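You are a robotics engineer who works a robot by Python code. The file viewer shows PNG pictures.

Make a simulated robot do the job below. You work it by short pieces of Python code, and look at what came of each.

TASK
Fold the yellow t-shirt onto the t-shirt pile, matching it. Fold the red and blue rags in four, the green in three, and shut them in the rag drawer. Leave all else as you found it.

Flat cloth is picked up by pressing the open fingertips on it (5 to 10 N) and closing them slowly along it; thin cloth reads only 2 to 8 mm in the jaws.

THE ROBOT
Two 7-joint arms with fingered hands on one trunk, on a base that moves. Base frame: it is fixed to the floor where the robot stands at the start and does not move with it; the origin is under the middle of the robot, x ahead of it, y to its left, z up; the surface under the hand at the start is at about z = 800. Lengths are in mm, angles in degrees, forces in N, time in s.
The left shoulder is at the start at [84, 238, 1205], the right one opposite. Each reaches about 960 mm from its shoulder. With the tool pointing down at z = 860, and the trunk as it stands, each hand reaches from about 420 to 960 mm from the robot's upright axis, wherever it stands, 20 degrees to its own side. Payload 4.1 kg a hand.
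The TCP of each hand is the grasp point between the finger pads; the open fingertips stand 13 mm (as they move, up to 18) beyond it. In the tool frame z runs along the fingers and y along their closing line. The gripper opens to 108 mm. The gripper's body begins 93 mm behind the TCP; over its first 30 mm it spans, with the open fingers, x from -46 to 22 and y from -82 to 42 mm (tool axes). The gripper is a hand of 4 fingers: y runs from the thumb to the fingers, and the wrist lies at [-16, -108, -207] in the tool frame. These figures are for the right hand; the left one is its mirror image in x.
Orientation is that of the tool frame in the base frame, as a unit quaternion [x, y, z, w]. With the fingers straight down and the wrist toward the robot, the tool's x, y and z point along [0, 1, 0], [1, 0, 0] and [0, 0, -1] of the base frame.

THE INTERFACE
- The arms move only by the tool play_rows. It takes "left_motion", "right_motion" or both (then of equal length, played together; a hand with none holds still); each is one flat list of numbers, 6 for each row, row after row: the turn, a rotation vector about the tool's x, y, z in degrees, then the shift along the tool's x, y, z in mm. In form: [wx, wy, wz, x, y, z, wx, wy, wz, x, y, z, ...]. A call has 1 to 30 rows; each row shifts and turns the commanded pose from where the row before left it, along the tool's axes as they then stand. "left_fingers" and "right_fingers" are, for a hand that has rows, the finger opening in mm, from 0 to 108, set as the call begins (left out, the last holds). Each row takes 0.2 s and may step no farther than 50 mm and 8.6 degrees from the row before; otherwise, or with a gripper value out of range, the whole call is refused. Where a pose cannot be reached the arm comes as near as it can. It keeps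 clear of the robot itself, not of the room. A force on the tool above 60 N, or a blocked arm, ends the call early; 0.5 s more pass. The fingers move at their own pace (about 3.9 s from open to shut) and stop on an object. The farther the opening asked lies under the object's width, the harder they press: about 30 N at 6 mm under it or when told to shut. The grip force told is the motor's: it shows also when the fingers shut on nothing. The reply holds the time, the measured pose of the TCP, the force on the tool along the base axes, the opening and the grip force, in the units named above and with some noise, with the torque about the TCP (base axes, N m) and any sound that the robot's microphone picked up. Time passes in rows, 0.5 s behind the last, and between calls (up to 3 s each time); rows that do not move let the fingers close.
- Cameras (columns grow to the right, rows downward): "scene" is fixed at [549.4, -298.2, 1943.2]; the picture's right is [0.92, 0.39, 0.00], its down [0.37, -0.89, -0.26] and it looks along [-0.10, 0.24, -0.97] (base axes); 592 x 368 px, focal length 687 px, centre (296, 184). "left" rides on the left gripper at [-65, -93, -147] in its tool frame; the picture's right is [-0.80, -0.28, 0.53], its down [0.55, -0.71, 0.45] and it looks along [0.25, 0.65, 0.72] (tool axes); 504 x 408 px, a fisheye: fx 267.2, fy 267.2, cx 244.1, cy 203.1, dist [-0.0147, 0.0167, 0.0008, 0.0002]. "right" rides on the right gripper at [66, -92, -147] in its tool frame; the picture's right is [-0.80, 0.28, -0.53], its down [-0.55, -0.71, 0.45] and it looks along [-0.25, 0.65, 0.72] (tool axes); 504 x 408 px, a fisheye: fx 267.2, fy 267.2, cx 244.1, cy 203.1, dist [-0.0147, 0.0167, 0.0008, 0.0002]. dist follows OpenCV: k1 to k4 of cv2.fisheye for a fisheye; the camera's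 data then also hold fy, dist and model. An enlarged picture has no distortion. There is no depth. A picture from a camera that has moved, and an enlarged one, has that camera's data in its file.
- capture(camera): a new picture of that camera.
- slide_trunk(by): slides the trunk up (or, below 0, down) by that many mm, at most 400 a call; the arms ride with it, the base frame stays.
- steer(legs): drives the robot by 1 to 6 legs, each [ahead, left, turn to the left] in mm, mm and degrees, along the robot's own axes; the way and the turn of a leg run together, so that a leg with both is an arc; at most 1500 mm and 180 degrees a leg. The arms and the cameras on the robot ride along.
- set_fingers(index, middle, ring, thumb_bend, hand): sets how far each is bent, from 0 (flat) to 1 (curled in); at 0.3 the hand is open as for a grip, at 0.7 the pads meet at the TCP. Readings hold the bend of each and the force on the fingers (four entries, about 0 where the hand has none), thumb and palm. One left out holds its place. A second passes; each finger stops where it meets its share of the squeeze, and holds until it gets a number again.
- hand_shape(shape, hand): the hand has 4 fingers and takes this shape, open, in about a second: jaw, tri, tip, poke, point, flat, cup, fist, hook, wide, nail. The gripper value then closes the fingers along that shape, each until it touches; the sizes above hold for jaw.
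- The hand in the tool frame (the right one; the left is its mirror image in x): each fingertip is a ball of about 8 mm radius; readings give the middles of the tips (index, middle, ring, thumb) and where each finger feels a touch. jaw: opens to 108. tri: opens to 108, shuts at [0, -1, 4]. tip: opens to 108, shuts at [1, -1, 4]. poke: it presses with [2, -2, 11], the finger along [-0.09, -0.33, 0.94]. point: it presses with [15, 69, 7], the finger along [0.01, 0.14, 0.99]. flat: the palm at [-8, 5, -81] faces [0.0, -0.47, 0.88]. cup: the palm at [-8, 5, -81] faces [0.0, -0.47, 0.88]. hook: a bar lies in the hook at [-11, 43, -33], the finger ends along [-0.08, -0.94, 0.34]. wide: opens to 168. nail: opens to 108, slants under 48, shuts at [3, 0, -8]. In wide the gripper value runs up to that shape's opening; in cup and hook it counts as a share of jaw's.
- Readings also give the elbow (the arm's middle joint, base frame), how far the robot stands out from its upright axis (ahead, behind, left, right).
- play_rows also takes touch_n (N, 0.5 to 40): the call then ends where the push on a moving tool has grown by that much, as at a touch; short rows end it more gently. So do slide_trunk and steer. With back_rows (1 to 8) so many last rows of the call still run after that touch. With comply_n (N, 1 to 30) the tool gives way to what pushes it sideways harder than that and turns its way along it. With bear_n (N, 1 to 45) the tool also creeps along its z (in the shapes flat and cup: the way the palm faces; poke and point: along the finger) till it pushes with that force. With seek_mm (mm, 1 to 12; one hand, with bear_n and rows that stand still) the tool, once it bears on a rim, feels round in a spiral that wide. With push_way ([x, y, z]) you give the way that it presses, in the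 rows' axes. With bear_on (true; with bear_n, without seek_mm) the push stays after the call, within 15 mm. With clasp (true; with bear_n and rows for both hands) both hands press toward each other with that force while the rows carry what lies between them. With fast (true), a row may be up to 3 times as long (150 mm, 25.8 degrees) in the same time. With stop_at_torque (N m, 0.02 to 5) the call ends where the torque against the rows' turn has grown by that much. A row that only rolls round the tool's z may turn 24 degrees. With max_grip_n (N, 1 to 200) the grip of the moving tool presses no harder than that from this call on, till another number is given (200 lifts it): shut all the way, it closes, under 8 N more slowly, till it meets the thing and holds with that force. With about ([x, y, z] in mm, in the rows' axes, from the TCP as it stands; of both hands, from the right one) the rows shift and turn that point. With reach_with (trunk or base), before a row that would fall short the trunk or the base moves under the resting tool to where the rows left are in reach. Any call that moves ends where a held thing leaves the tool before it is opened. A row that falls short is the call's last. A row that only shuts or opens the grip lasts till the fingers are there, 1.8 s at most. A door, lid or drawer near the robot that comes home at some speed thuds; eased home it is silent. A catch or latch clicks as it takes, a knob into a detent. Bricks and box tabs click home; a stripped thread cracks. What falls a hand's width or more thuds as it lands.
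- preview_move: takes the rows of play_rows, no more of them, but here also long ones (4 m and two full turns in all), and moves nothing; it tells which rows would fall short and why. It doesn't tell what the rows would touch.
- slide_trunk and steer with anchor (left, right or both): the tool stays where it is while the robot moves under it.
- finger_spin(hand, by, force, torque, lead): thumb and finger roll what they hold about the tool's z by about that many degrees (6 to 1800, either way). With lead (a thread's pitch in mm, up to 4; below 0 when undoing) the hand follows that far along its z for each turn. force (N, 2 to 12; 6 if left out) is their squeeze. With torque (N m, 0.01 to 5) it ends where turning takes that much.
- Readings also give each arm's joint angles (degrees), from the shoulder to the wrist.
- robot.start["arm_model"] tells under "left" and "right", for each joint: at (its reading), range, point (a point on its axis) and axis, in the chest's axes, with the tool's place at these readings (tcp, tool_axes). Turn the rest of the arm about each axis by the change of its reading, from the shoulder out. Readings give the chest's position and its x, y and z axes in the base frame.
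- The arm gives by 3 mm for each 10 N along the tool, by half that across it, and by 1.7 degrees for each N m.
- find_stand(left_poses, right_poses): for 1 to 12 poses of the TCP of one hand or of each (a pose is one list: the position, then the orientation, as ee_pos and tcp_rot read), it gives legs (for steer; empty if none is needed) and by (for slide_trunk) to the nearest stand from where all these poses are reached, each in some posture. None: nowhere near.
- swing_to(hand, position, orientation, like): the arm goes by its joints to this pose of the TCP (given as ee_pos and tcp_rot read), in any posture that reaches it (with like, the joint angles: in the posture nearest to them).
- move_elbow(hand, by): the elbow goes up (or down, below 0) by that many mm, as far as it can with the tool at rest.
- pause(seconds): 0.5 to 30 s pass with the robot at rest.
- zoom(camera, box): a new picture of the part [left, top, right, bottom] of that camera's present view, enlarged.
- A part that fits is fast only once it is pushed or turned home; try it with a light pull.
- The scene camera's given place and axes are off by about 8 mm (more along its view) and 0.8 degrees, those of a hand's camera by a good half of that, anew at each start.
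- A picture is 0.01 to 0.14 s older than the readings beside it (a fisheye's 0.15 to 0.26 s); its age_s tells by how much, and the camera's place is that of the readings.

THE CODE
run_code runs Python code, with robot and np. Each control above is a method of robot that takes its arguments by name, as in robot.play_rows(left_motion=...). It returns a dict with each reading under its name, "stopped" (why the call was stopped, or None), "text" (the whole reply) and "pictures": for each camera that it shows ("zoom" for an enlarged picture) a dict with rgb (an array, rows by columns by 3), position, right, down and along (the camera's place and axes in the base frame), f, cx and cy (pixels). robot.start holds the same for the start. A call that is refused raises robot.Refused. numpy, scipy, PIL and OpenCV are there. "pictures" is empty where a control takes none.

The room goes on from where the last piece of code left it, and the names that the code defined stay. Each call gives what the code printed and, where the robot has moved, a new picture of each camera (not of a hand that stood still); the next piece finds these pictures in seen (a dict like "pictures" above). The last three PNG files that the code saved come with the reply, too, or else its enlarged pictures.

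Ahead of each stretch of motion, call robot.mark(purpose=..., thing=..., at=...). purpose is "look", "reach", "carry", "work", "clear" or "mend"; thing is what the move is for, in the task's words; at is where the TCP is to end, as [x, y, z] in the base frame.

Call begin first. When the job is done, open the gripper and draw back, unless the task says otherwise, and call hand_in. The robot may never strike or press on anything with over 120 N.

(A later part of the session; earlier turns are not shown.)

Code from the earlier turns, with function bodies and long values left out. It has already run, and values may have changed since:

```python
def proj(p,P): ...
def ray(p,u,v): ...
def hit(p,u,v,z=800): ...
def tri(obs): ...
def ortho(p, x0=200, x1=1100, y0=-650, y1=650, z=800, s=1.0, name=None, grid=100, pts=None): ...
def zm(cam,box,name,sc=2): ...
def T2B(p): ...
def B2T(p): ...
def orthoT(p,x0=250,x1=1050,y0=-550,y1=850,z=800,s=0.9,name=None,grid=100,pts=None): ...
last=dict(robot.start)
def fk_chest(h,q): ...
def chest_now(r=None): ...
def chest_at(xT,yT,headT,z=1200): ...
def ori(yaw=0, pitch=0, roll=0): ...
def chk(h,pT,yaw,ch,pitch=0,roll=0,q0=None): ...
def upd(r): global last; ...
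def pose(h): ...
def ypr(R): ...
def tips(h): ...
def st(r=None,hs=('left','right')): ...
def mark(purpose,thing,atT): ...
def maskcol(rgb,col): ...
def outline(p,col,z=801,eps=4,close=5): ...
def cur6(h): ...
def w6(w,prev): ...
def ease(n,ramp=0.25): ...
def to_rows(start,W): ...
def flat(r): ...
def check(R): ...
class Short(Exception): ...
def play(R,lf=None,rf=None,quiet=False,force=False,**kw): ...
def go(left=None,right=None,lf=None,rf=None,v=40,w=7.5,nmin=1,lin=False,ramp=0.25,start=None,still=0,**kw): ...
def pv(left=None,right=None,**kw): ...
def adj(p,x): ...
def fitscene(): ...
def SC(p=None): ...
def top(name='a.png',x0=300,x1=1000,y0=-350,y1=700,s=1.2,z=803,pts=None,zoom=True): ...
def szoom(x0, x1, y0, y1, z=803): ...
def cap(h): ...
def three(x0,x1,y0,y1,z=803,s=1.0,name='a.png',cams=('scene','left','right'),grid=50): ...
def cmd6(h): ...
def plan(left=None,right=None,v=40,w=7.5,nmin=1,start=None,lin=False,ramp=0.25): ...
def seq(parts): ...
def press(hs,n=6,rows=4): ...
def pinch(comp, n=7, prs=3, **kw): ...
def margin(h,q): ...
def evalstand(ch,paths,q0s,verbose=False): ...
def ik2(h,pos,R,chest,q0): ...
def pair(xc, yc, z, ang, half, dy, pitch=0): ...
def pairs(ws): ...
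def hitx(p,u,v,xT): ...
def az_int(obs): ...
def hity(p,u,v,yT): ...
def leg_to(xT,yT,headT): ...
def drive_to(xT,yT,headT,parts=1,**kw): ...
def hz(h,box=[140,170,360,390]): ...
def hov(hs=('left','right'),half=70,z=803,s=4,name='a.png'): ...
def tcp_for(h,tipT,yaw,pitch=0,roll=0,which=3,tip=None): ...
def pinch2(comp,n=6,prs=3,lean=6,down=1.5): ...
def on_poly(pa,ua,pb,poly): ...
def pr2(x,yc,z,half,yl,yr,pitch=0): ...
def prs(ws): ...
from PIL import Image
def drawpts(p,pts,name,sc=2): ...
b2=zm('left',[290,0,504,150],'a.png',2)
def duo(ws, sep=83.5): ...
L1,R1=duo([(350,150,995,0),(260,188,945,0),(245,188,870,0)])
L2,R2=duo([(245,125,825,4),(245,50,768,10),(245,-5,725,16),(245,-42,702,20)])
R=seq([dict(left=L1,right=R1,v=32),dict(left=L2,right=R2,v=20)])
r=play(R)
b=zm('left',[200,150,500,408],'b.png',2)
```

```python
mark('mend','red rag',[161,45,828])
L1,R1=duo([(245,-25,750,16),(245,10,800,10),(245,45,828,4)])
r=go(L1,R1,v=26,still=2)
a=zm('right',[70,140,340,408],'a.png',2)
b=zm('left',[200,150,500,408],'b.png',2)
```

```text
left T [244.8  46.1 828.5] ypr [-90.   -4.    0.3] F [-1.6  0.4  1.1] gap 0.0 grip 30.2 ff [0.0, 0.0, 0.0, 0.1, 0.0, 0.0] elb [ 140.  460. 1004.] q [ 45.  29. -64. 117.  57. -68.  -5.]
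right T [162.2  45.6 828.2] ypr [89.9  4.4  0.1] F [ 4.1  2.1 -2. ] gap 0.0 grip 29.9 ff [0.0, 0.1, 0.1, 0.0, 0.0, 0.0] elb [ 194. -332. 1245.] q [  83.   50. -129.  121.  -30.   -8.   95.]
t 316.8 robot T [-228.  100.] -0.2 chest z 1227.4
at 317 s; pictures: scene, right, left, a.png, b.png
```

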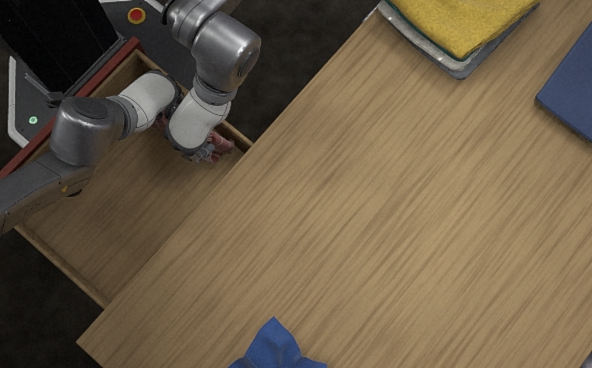

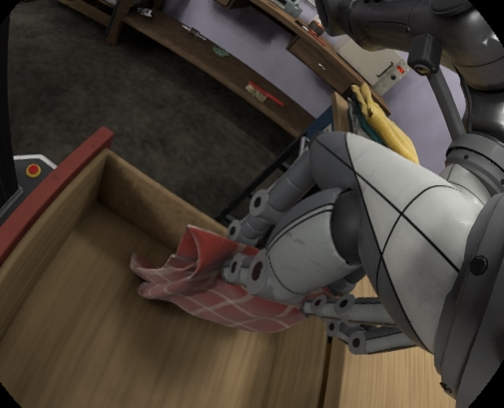

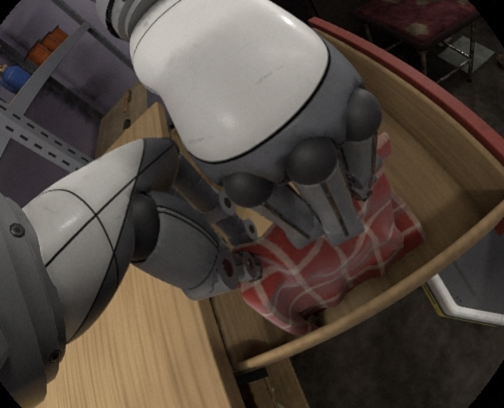

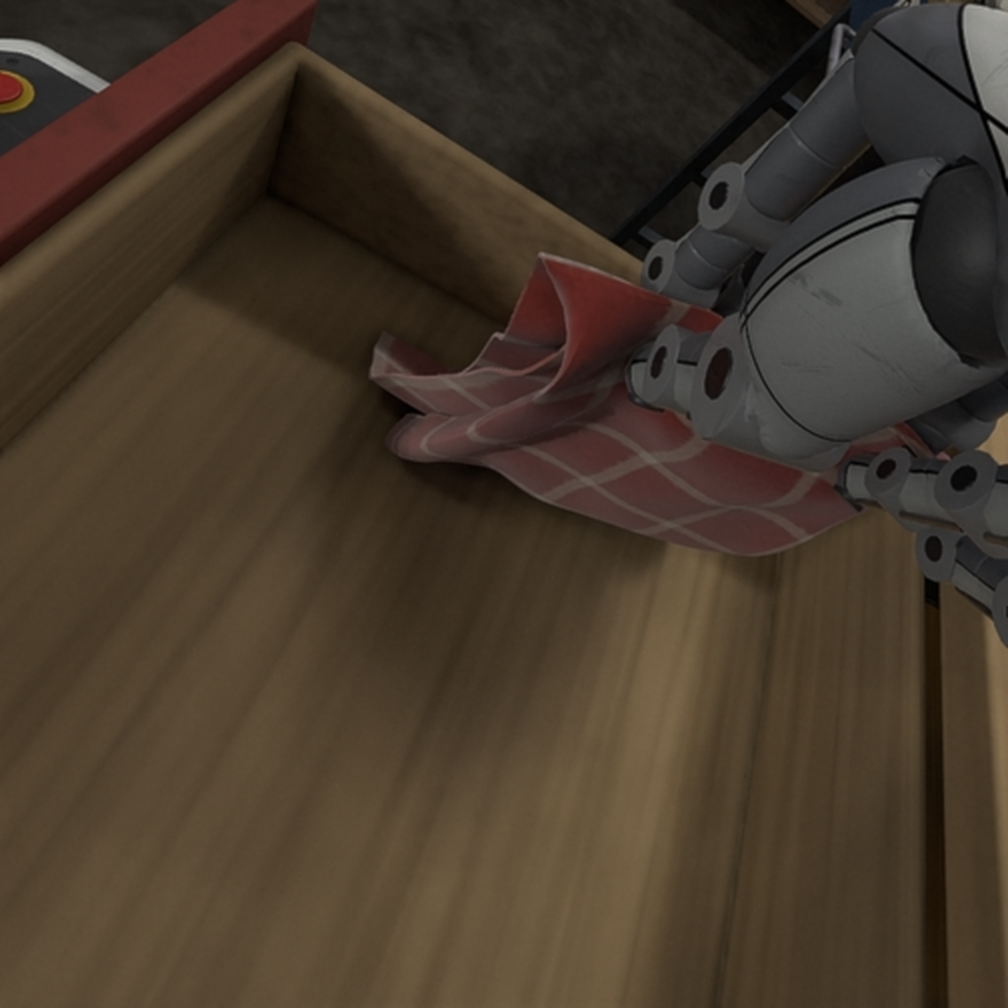

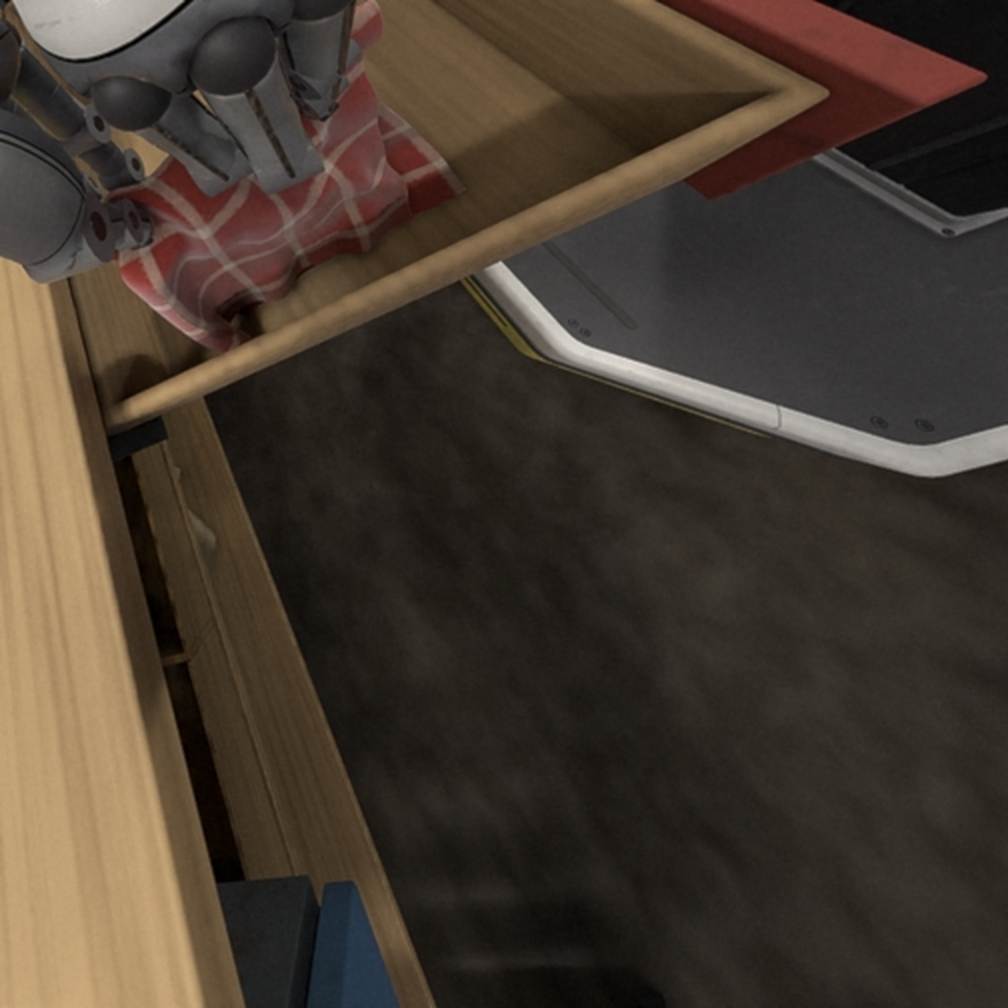

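```python
b=zm('left',[260,170,440,350],'b.png',2)
a=zm('right',[115,215,255,345],'a.png',2)
```

```text
at 317 s; pictures: b.png, a.png
```

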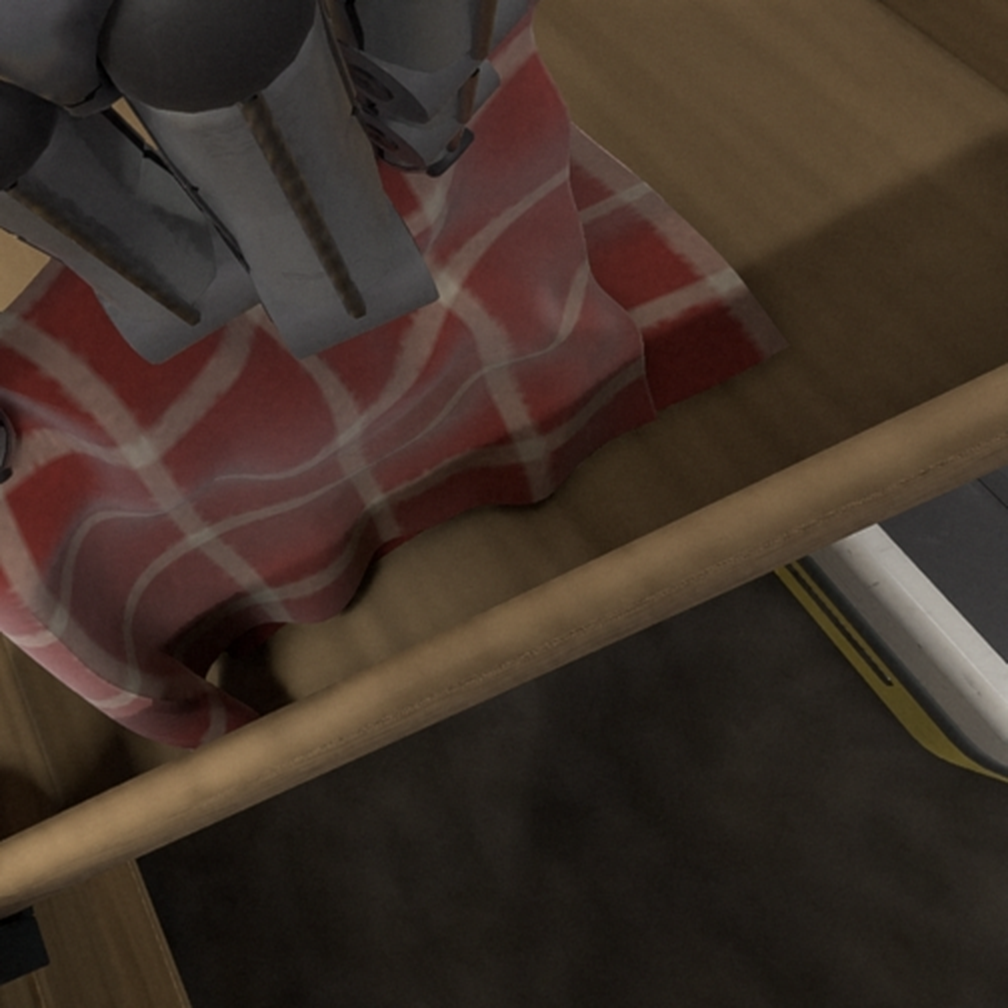

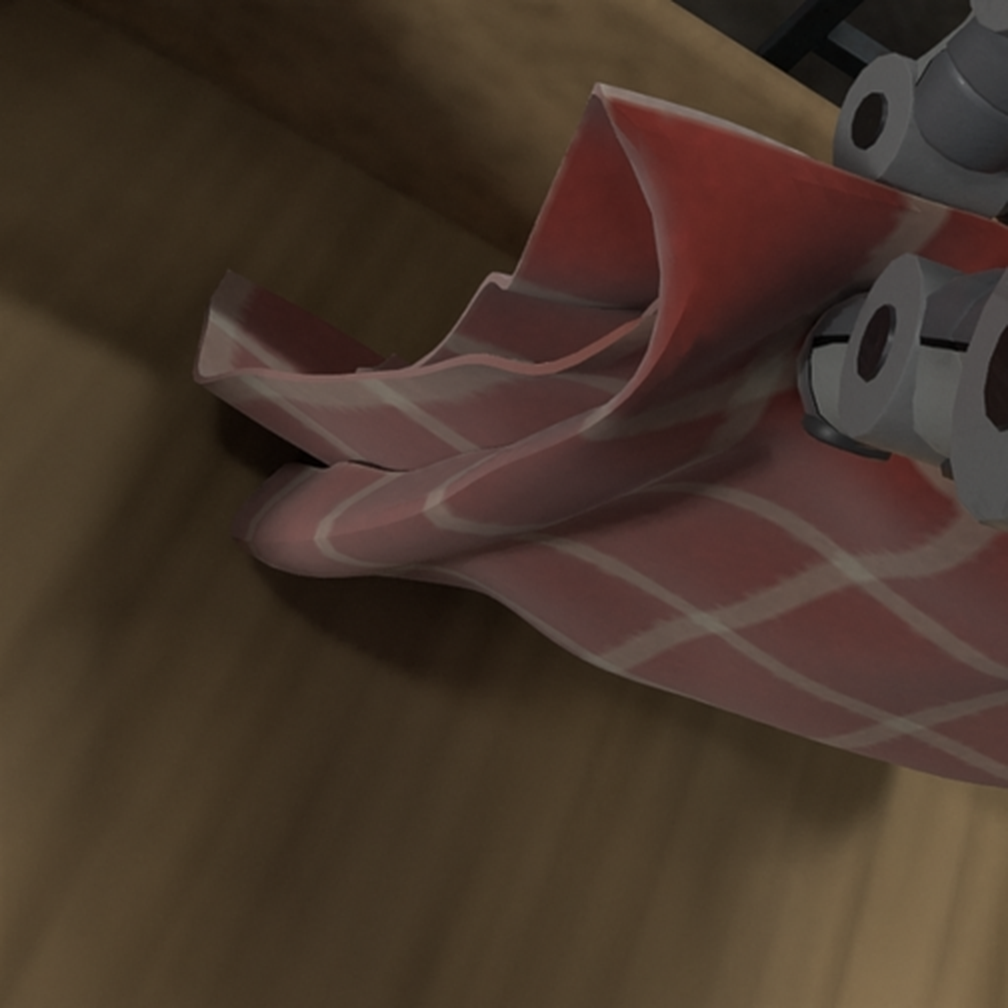

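```python
mark('carry','red rag',[161,-76,700])
L1,R1=duo([(245,10,818,6),(245,-25,788,10),(245,-55,745,16),(245,-76,701,20)])
r=go(L1,R1,v=14,still=1)
a=zm('right',[70,140,340,408],'a.png',2)
b=zm('left',[200,150,500,408],'b.png',2)
```

```text
left T [244.8 -76.7 700.5] ypr [-89.9 -19.8  -0.1] F [-1.1  0.3  0.3] gap 0.0 grip 30.1 ff [0.0, 0.0, 0.0, 0.1, 0.1, 0.1] elb [146. 276. 985.] q [ 51.   2. -78.  80.  50. -68.  -4.]
right T [161.  -76.6 701.3] ypr [89.9 19.6 -0.2] F [6.2 1.4 1.3] gap 0.0 grip 30.1 ff [0.1, 0.0, 0.0, 0.0, 0.1, 0.0] elb [   0. -453. 1062.] q [ 30.  62. -85.  97. -28.  26.  56.]
t 321.1 robot T [-228.  100.] -0.2 chest z 1227.6
at 321 s; pictures: scene, right, left, a.png, b.png
```

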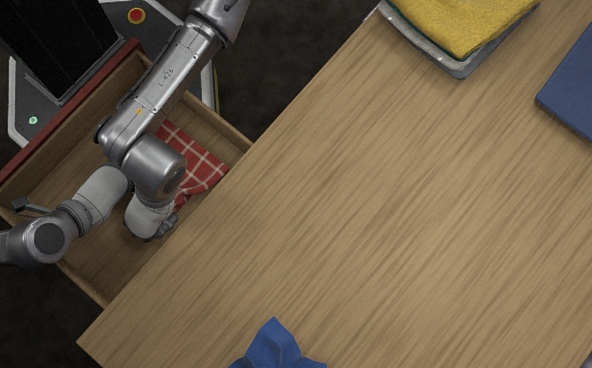

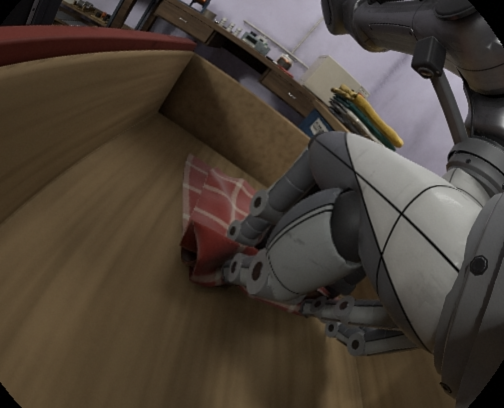

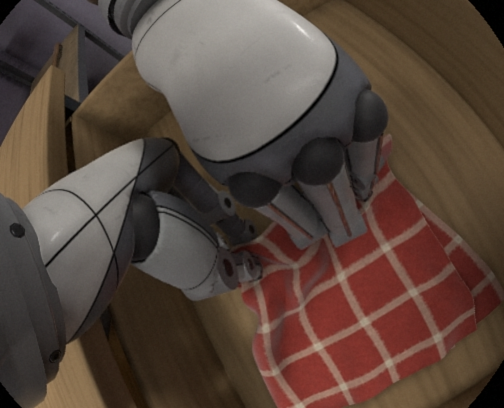

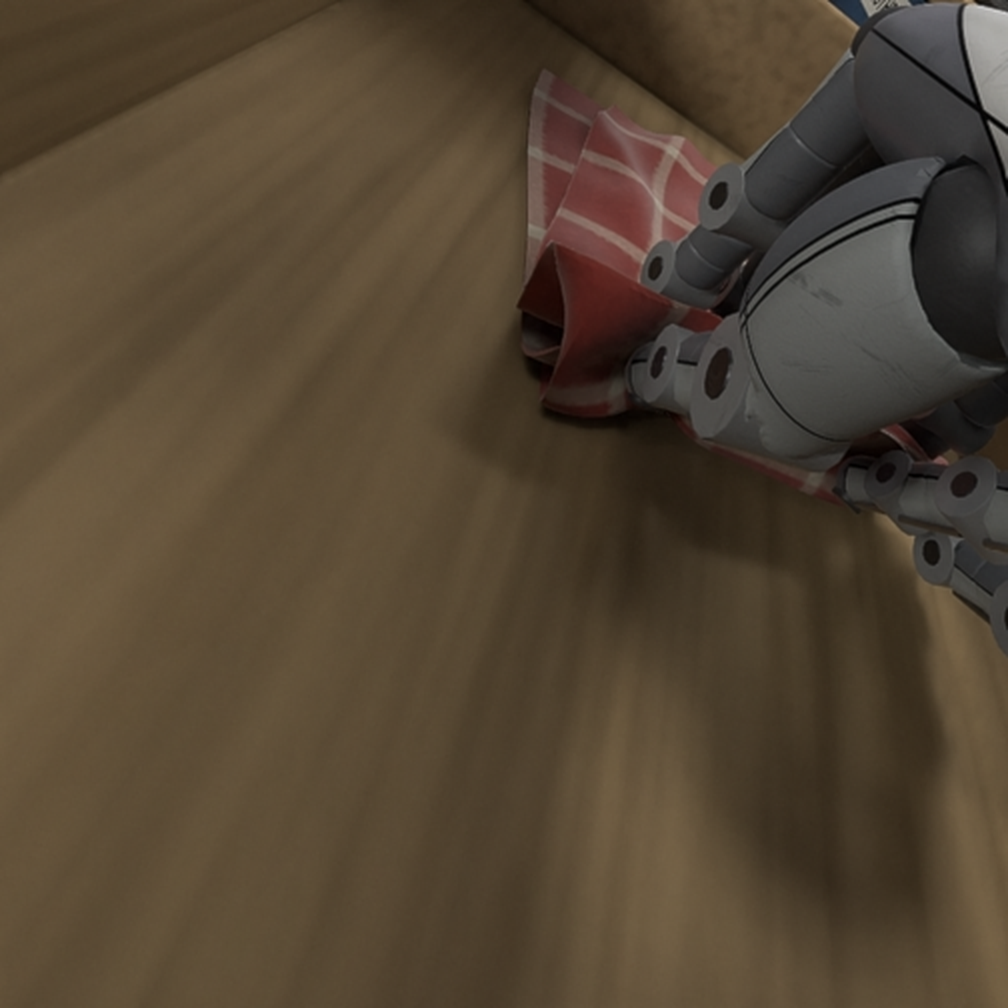

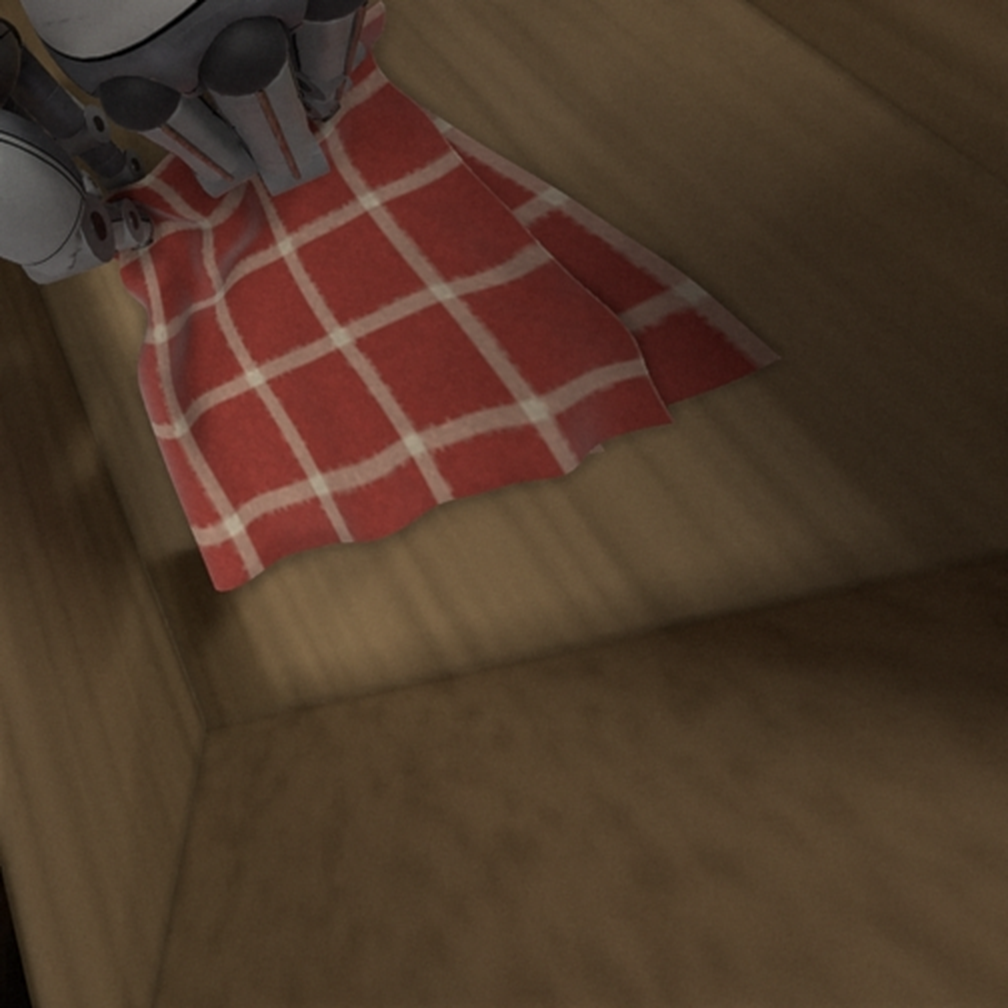

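```python
orthoT(b,20,360,-130,130,680,3,name='o.png',grid=25)
```

```text
at 321 s; pictures: o.png
```

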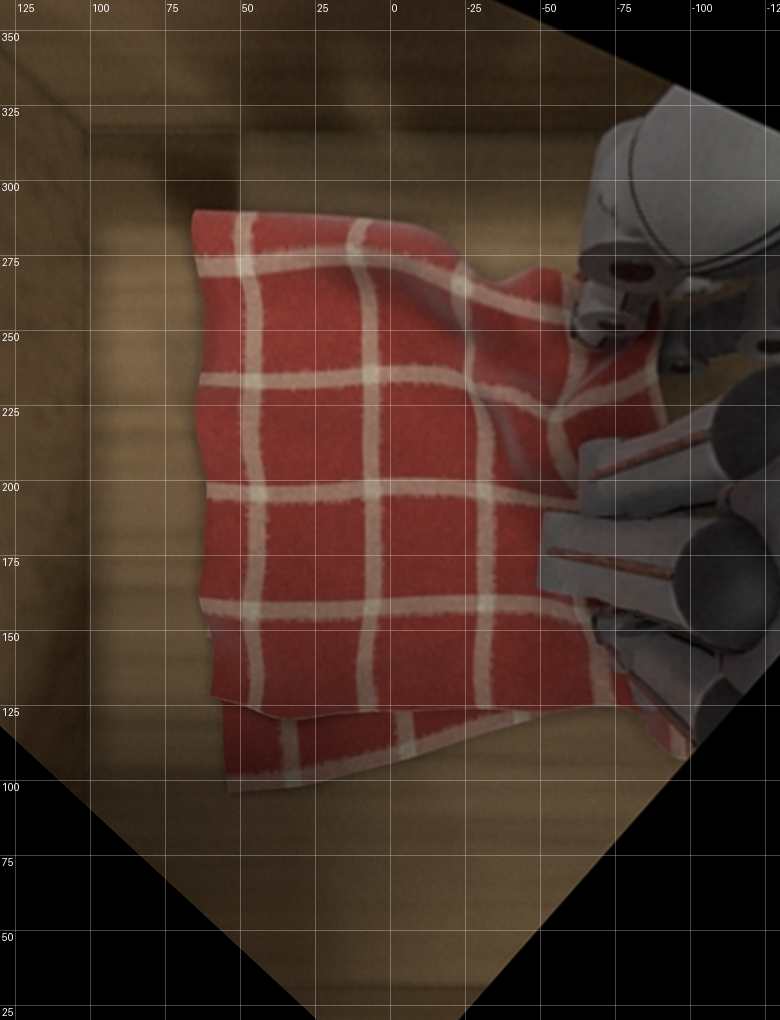

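```python
mark('clear','red rag',[161,-125,800])
L1,R1=duo([(245,-78,701,20)])
r=go(L1,R1,lf=30,rf=30,nmin=2,still=3,quiet=True)
L1,R1=duo([(245,-98,708,20),(243,-120,740,14),(243,-128,800,4)])
r=go(L1,R1,v=22)
b=zm('left',[200,150,500,408],'b.png',2)
z=szoom(20,360,-200,130,680); orthoT(z,20,360,-200,130,680,3,name='o.png',grid=25)
```

```text
left T [ 242.9 -128.5  799.3] ypr [-90.2  -4.4   0. ] F [1.2 1.6 0.3] gap 32.8 grip 0.1 ff [0.0, 0.1, 0.0, 0.0, 0.0, 0.0] elb [155. 292. 993.] q [ 52.   5. -69.  92.  51. -65.  -2.]
right T [ 159.2 -128.9  799.9] ypr [89.8  4.5 -0.1] F [0.9 1.1 1.3] gap 30.4 grip 0.1 ff [0.1, 0.1, 0.0, 0.0, 0.1, 0.1] elb [  40. -477. 1207.] q [  57.   76. -106.  114.  -46.   19.   86.]
t 324.9 robot T [-228.  100.] -0.2 chest z 1227.6
at 325 s; pictures: scene, right, left, b.png, o.png
```

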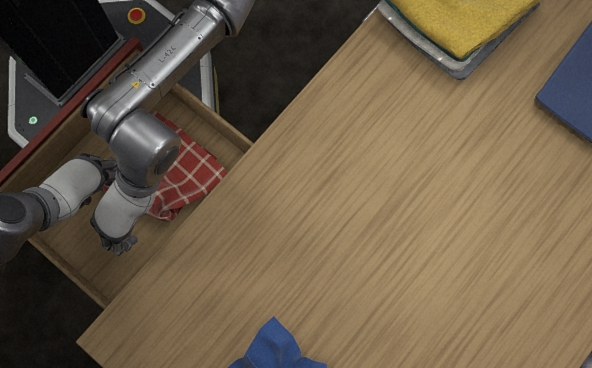

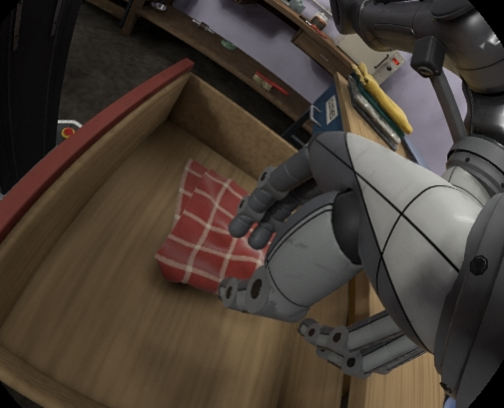

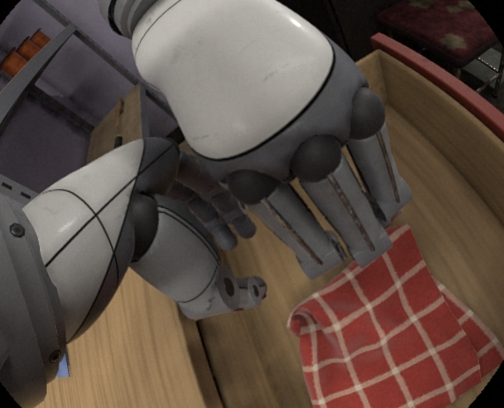

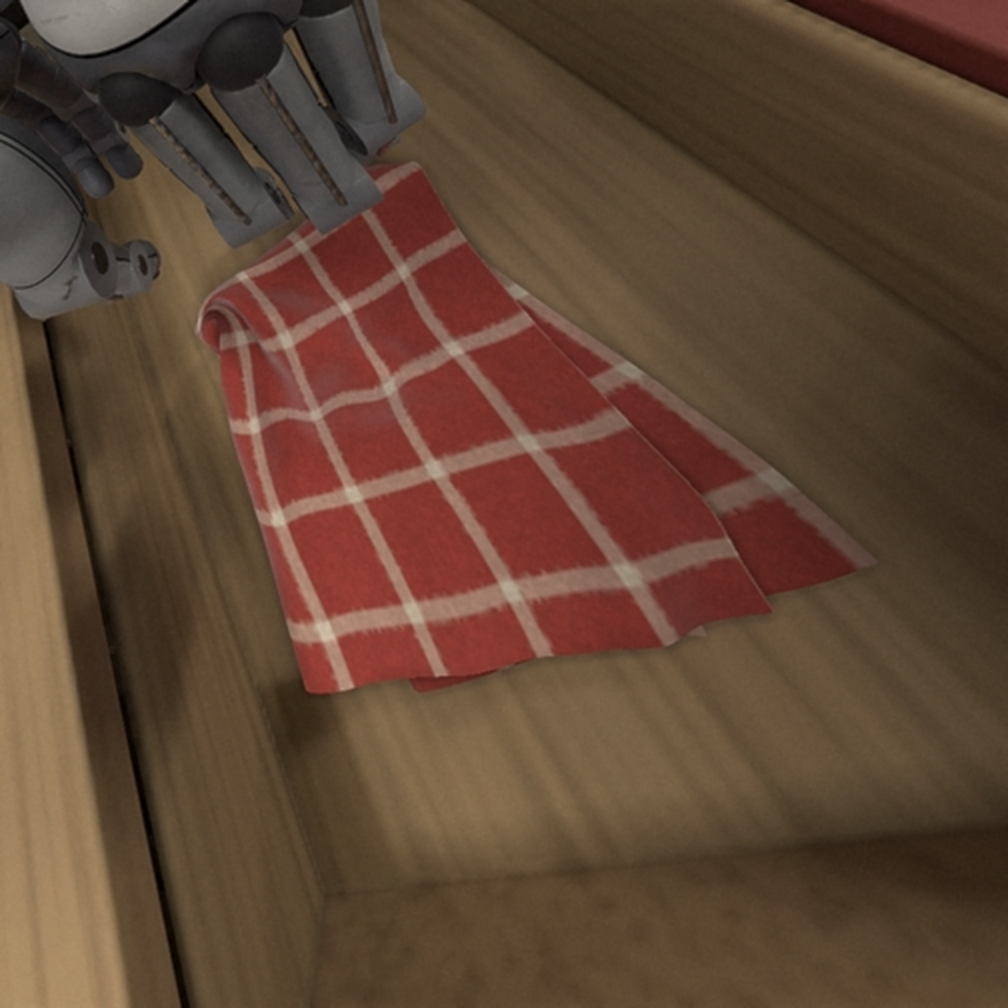

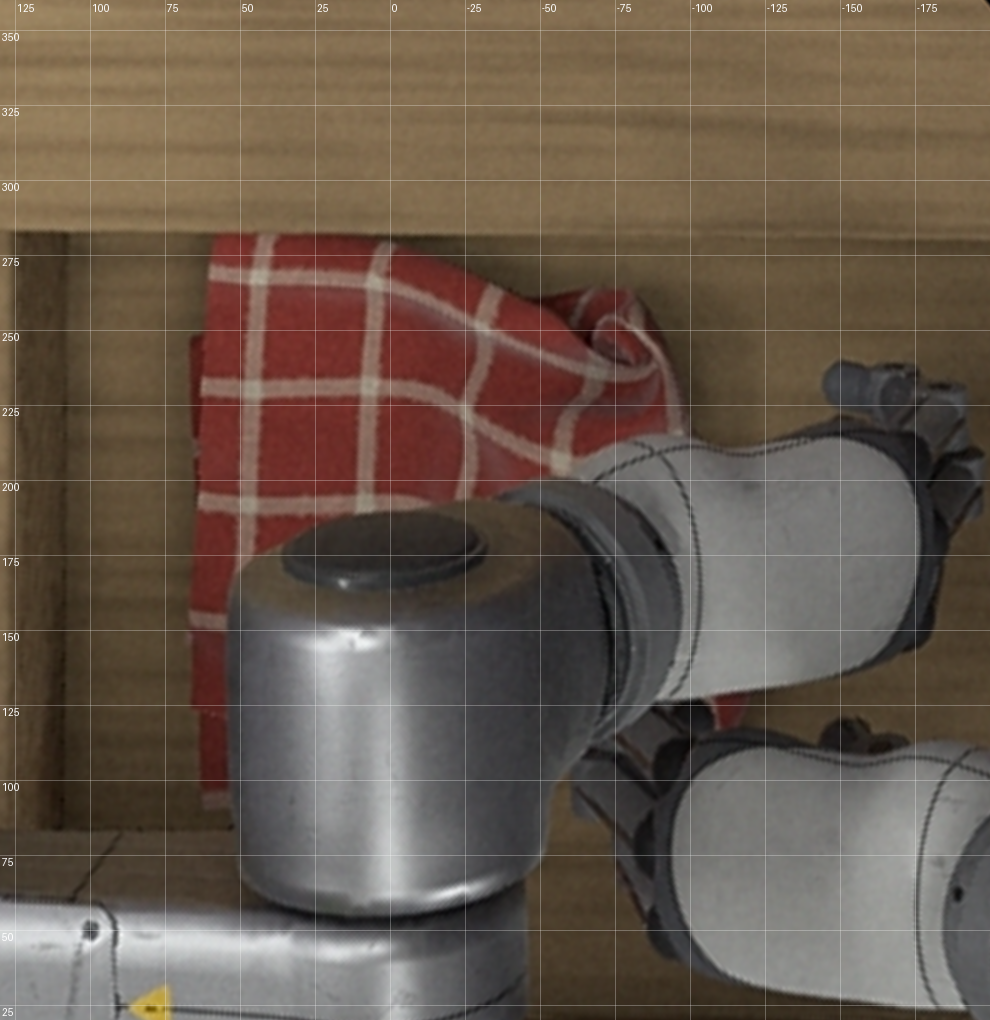

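```python
b=zm('left',[270,260,370,360],'b.png',2)
s_=SC(zm('scene',[135,180,205,235],'a.png',2))
```

```text
at 325 s; pictures: b.png, a.png
```

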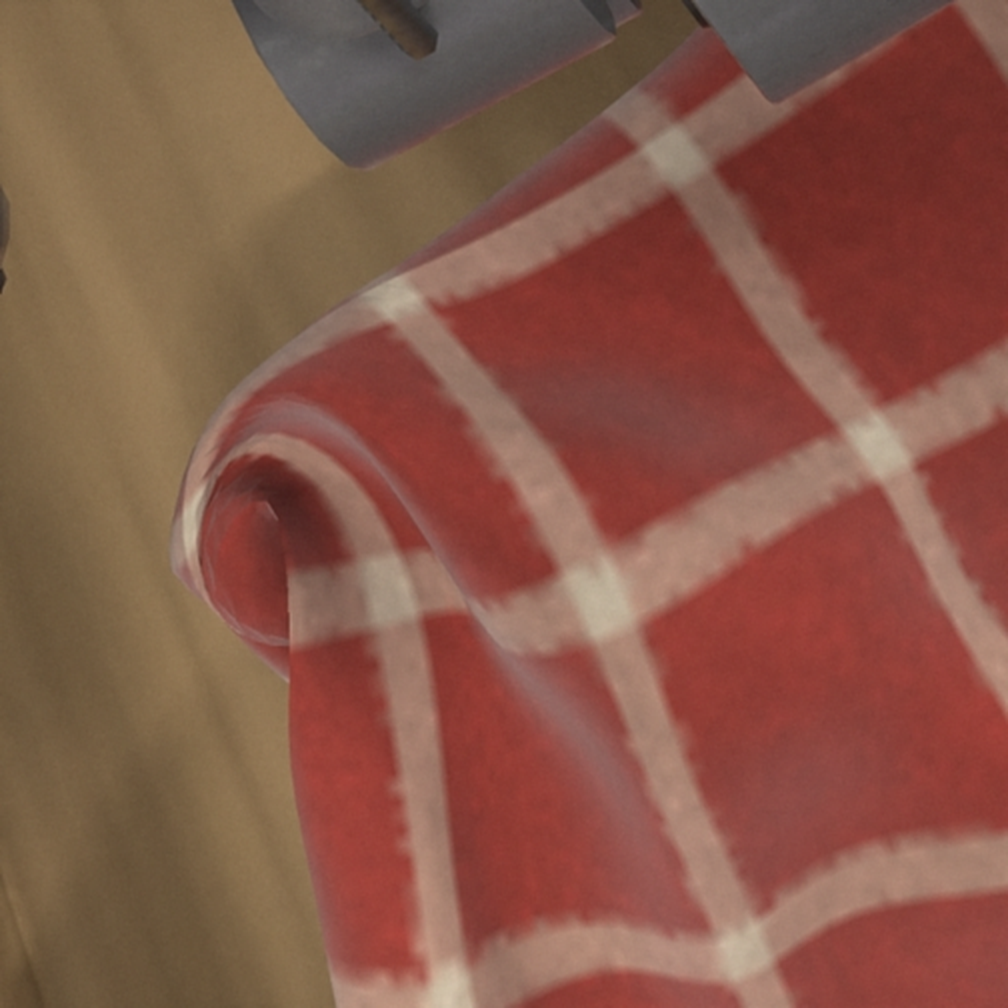

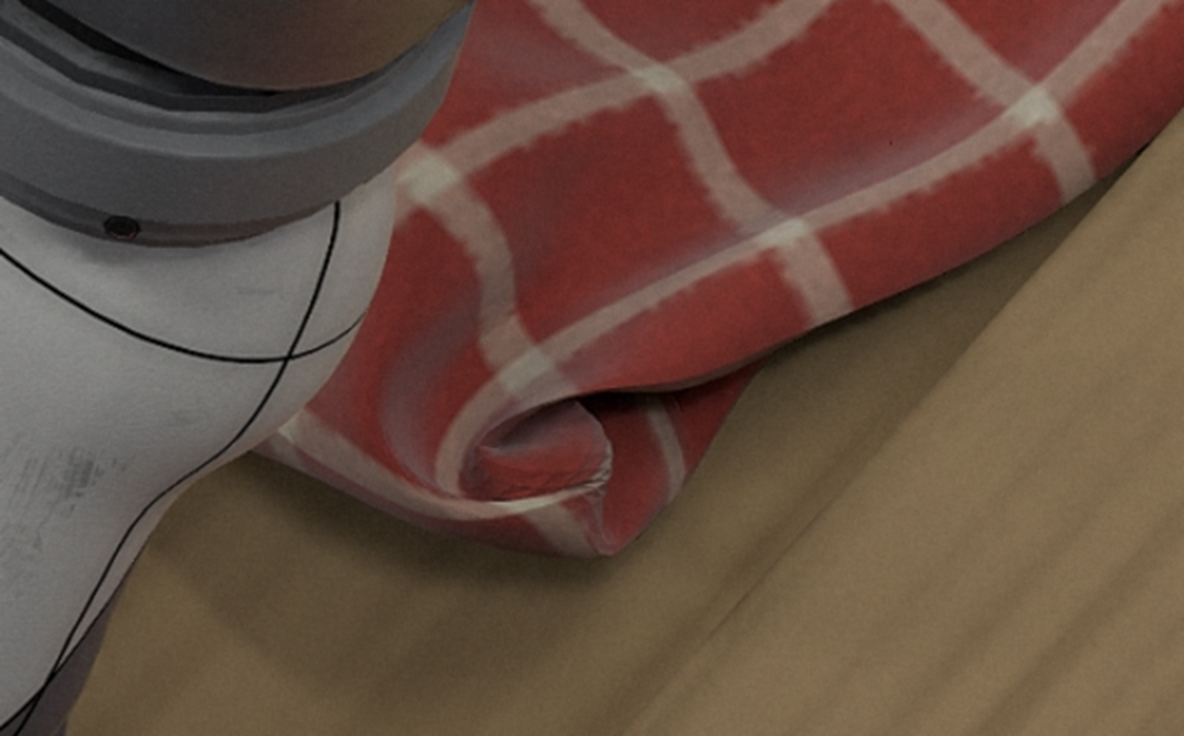

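```python
for (u1,v1),(u2,v2) in [((385,588),(530,372)),((598,598),(430,178)),((395,298),(290,432)),((180,520),(560,500)),((445,985),(785,235))]:
    X,res=tri([(b,u1/2,v1/2),(s_,u2/2,v2/2)]); print(B2T(X).round(),res)
print(tips('left').round(), tips('right').round())
```

```text
[246. -72. 710.] [2. 2.]
[222. -61. 726.] [2. 2.]
[228. -98. 716.] [0.9 0.9]
[263. -84. 718.] [3.8 3.8]
[259. -36. 706.] [3.1 3.1]
[[ 235. -150.  793.]
 [ 252. -151.  793.]
 [ 271. -152.  797.]
 [ 244. -105.  798.]] [[ 150. -105.  797.]
 [ 168. -106.  798.]
 [ 188. -106.  802.]
 [ 160. -153.  795.]]
at 325 s; pictures: none, as the robot has not moved
```

```python
b3=zm('left',[340,0,504,110],'a.png',2)
```

```text
at 325 s; pictures: a.png
```

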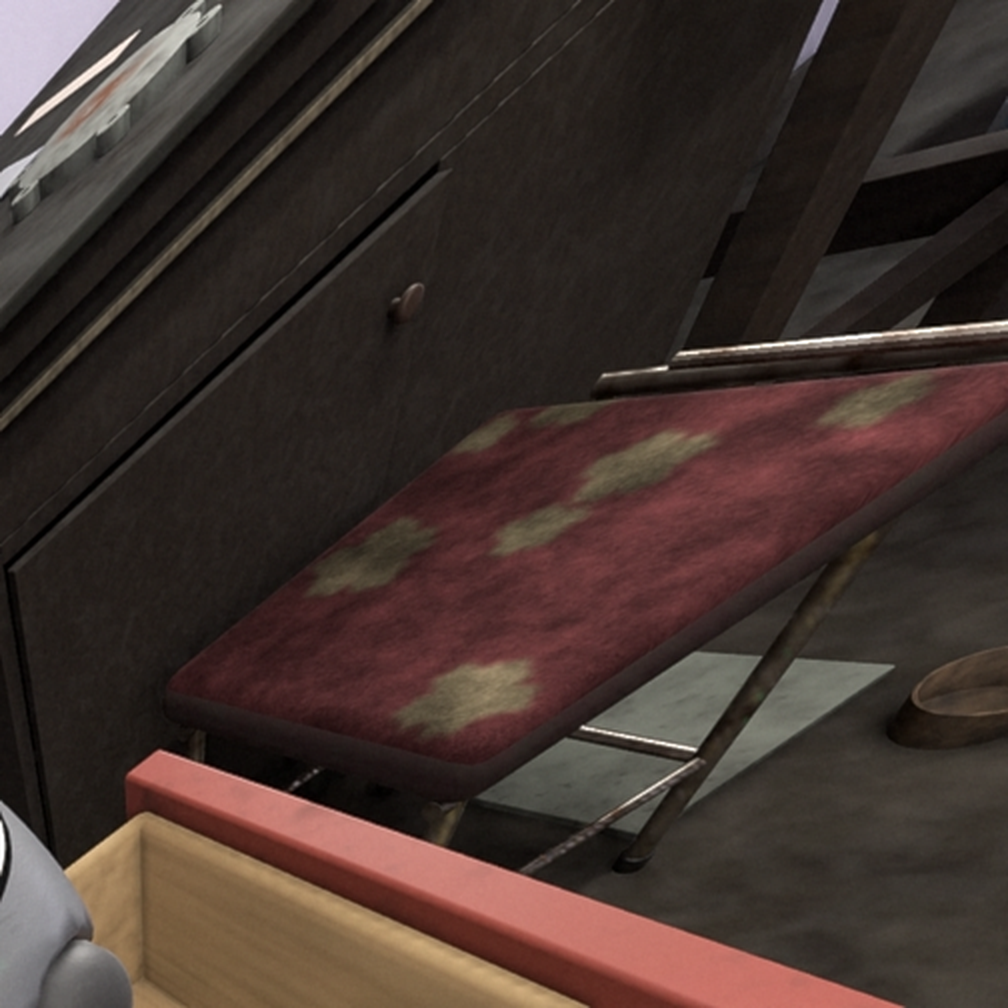

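```python
print(B2T(b3['position']).round(),B2T(b2['position']).round())
print('foot',B2T(hit(b3,628/2,868/2,0)).round())
for (u1,v1),(u2,v2) in [((170,690),(305,665)),((485,765),(505,705)),((700,758),(670,702)),((412,298),(455,437))]:
    X,res=tri([(b3,u1/2,v1/2),(b2,u2/2,v2/2)]); print(B2T(X).round(),res)
```

```text
[178. -48. 954.] [ 404.  192. 1159.]
foot [-780. -473.    0.]
[-1431. -2110.  -518.] [24. 24.]
[-401. -435.  426.] [2.4 2.4]
[-823. -501.  103.] [2.8 2.8]
[ -856. -1015.   478.] [7.1 7.1]
at 325 s; pictures: none, as the robot has not moved
```

```python
mark('work','red rag',[226,-91,705])
tp=last['left_fingertips'][1]
def Lt(y,z,x=236,p=-20): return tcp_for('left',[x,y,z],-90,p,0,tip=tp)
R=seq([dict(left=[[240,-70,790,-90,-12,0],Lt(-30,740)],right=[[145,-190,825,85,0,0],[135,-235,850,70,0,0]],v=30),
       dict(left=[Lt(-45,708),Lt(-78,698),Lt(-112,694)],right=[[135,-240,870,60,0,0]],v=12),
       dict(left=[Lt(-124,725),[232,-95,800,-85,-8,0],[260,-20,880,-65,0,0]],right=[[150,-245,890,50,0,0],[230,-240,915,35,0,0]],v=32)])
print(len(R['left']),check(R)[0])
r=play(R)
b=zm('left',[200,150,500,408],'b.png',2)
z=szoom(20,360,-200,130,680); orthoT(z,20,360,-200,130,680,3,name='o.png',grid=25)
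```

```text
27 []
left T [260.4 -19.6 879.9] ypr [-65.3   0.2  -0.4] F [1.1 0.1 1.1] gap 32.8 grip 0.0 ff [0.0, 0.0, 0.1, 0.0, 0.1, 0.0] elb [134. 396. 974.] q [ 44.  19. -60. 117.  37. -76.  23.]
right T [ 231.7 -238.9  916.4] ypr [35.4 -0.6 -0.4] F [-0.7  0.5  0.9] gap 30.4 grip 0.0 ff [0.0, 0.0, 0.1, 0.1, 0.0, 0.1] elb [-116. -403.  949.] q [   2.   42.   16.  120. -117.   89.  159.]
t 332.8 robot T [-228.  100.] -0.2 chest z 1228.1
at 333 s; pictures: scene, right, left, b.png, o.png
```

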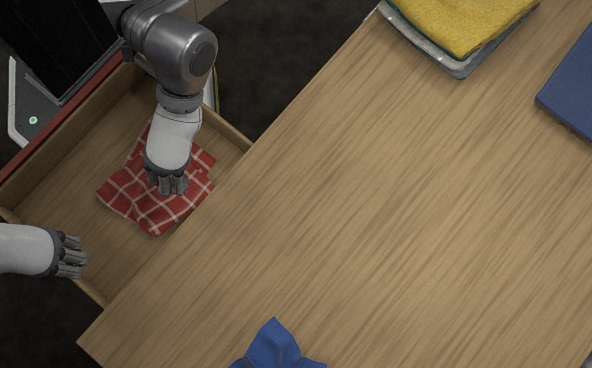

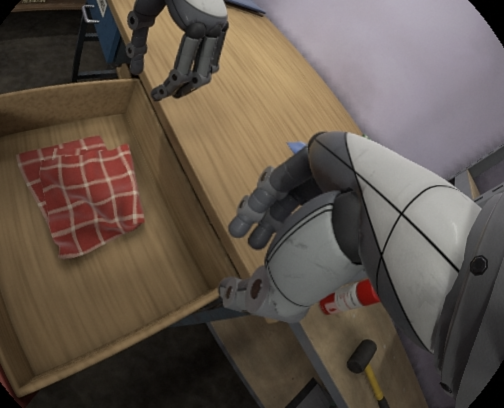

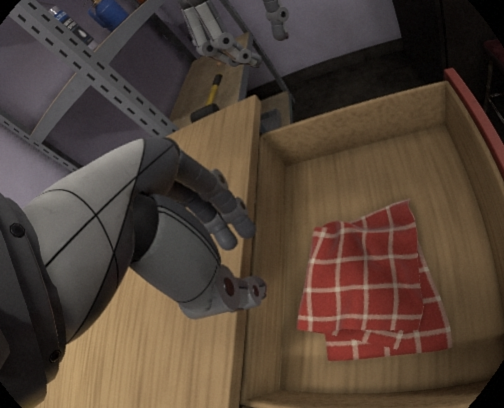

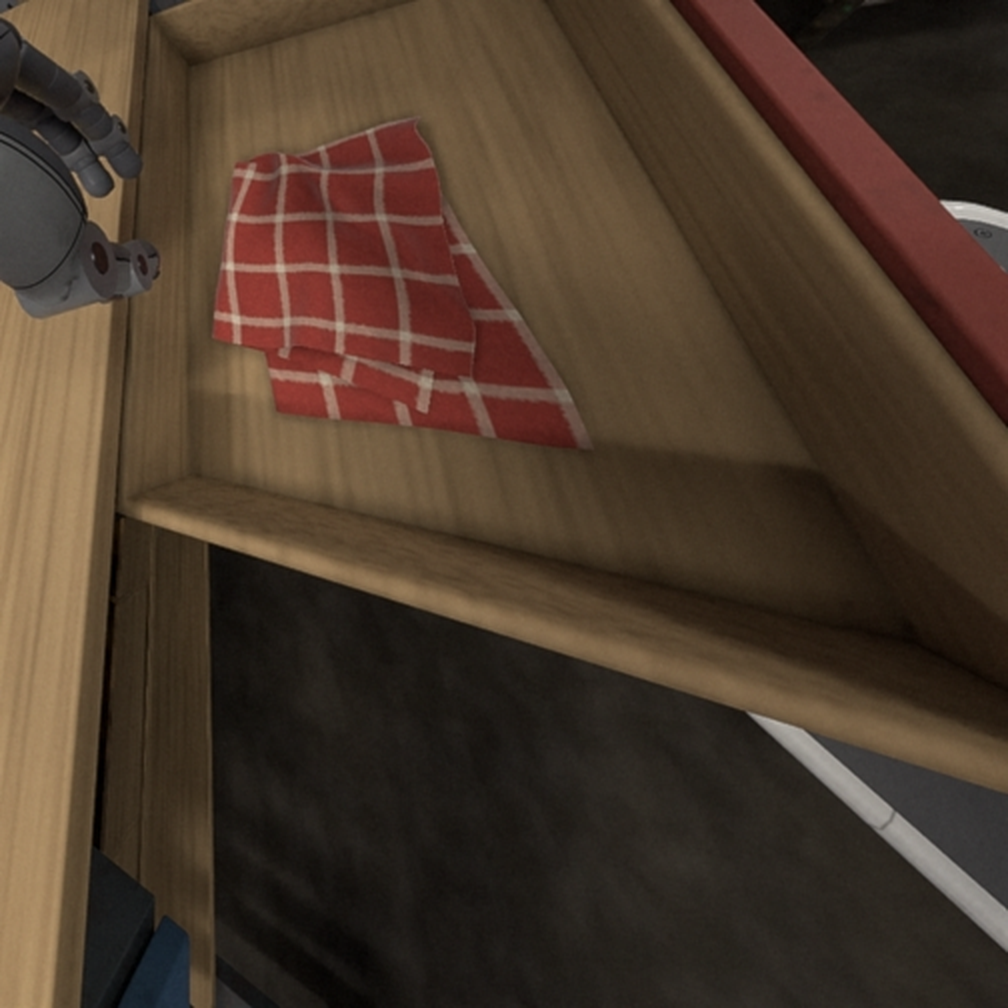

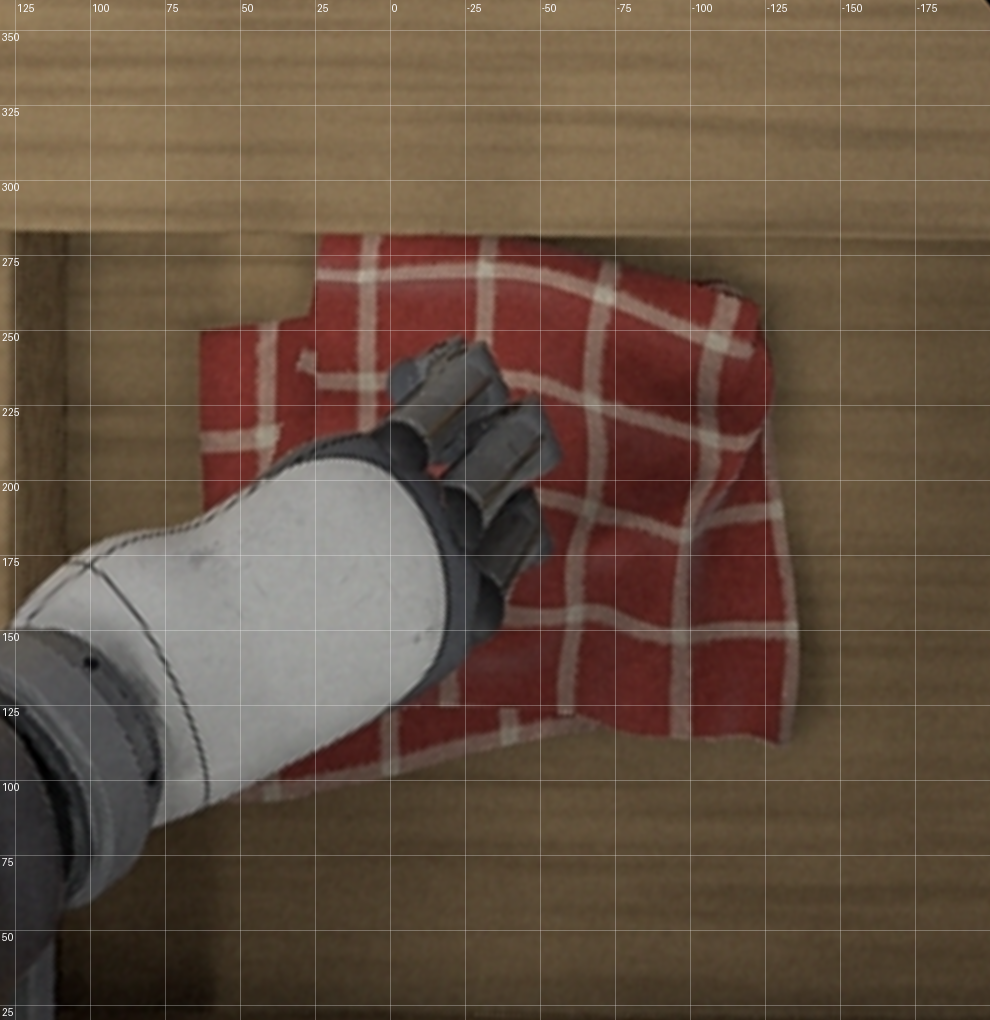

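```python
b=zm('left',[285,185,465,375],'b.png',2)
a=zm('right',[5,120,160,270],'a.png',2)
o1=orthoT(b,60,320,-170,100,681,2.5,grid=25); o2=orthoT(a,60,320,-170,100,681,2.5,grid=25)
print(type(o1))
Image.fromarray(np.hstack([np.array(o1),np.array(o2)])).save('o.png')
```

```text
<class 'PIL.Image.Image'>
at 333 s; pictures: b.png, a.png, o.png
```

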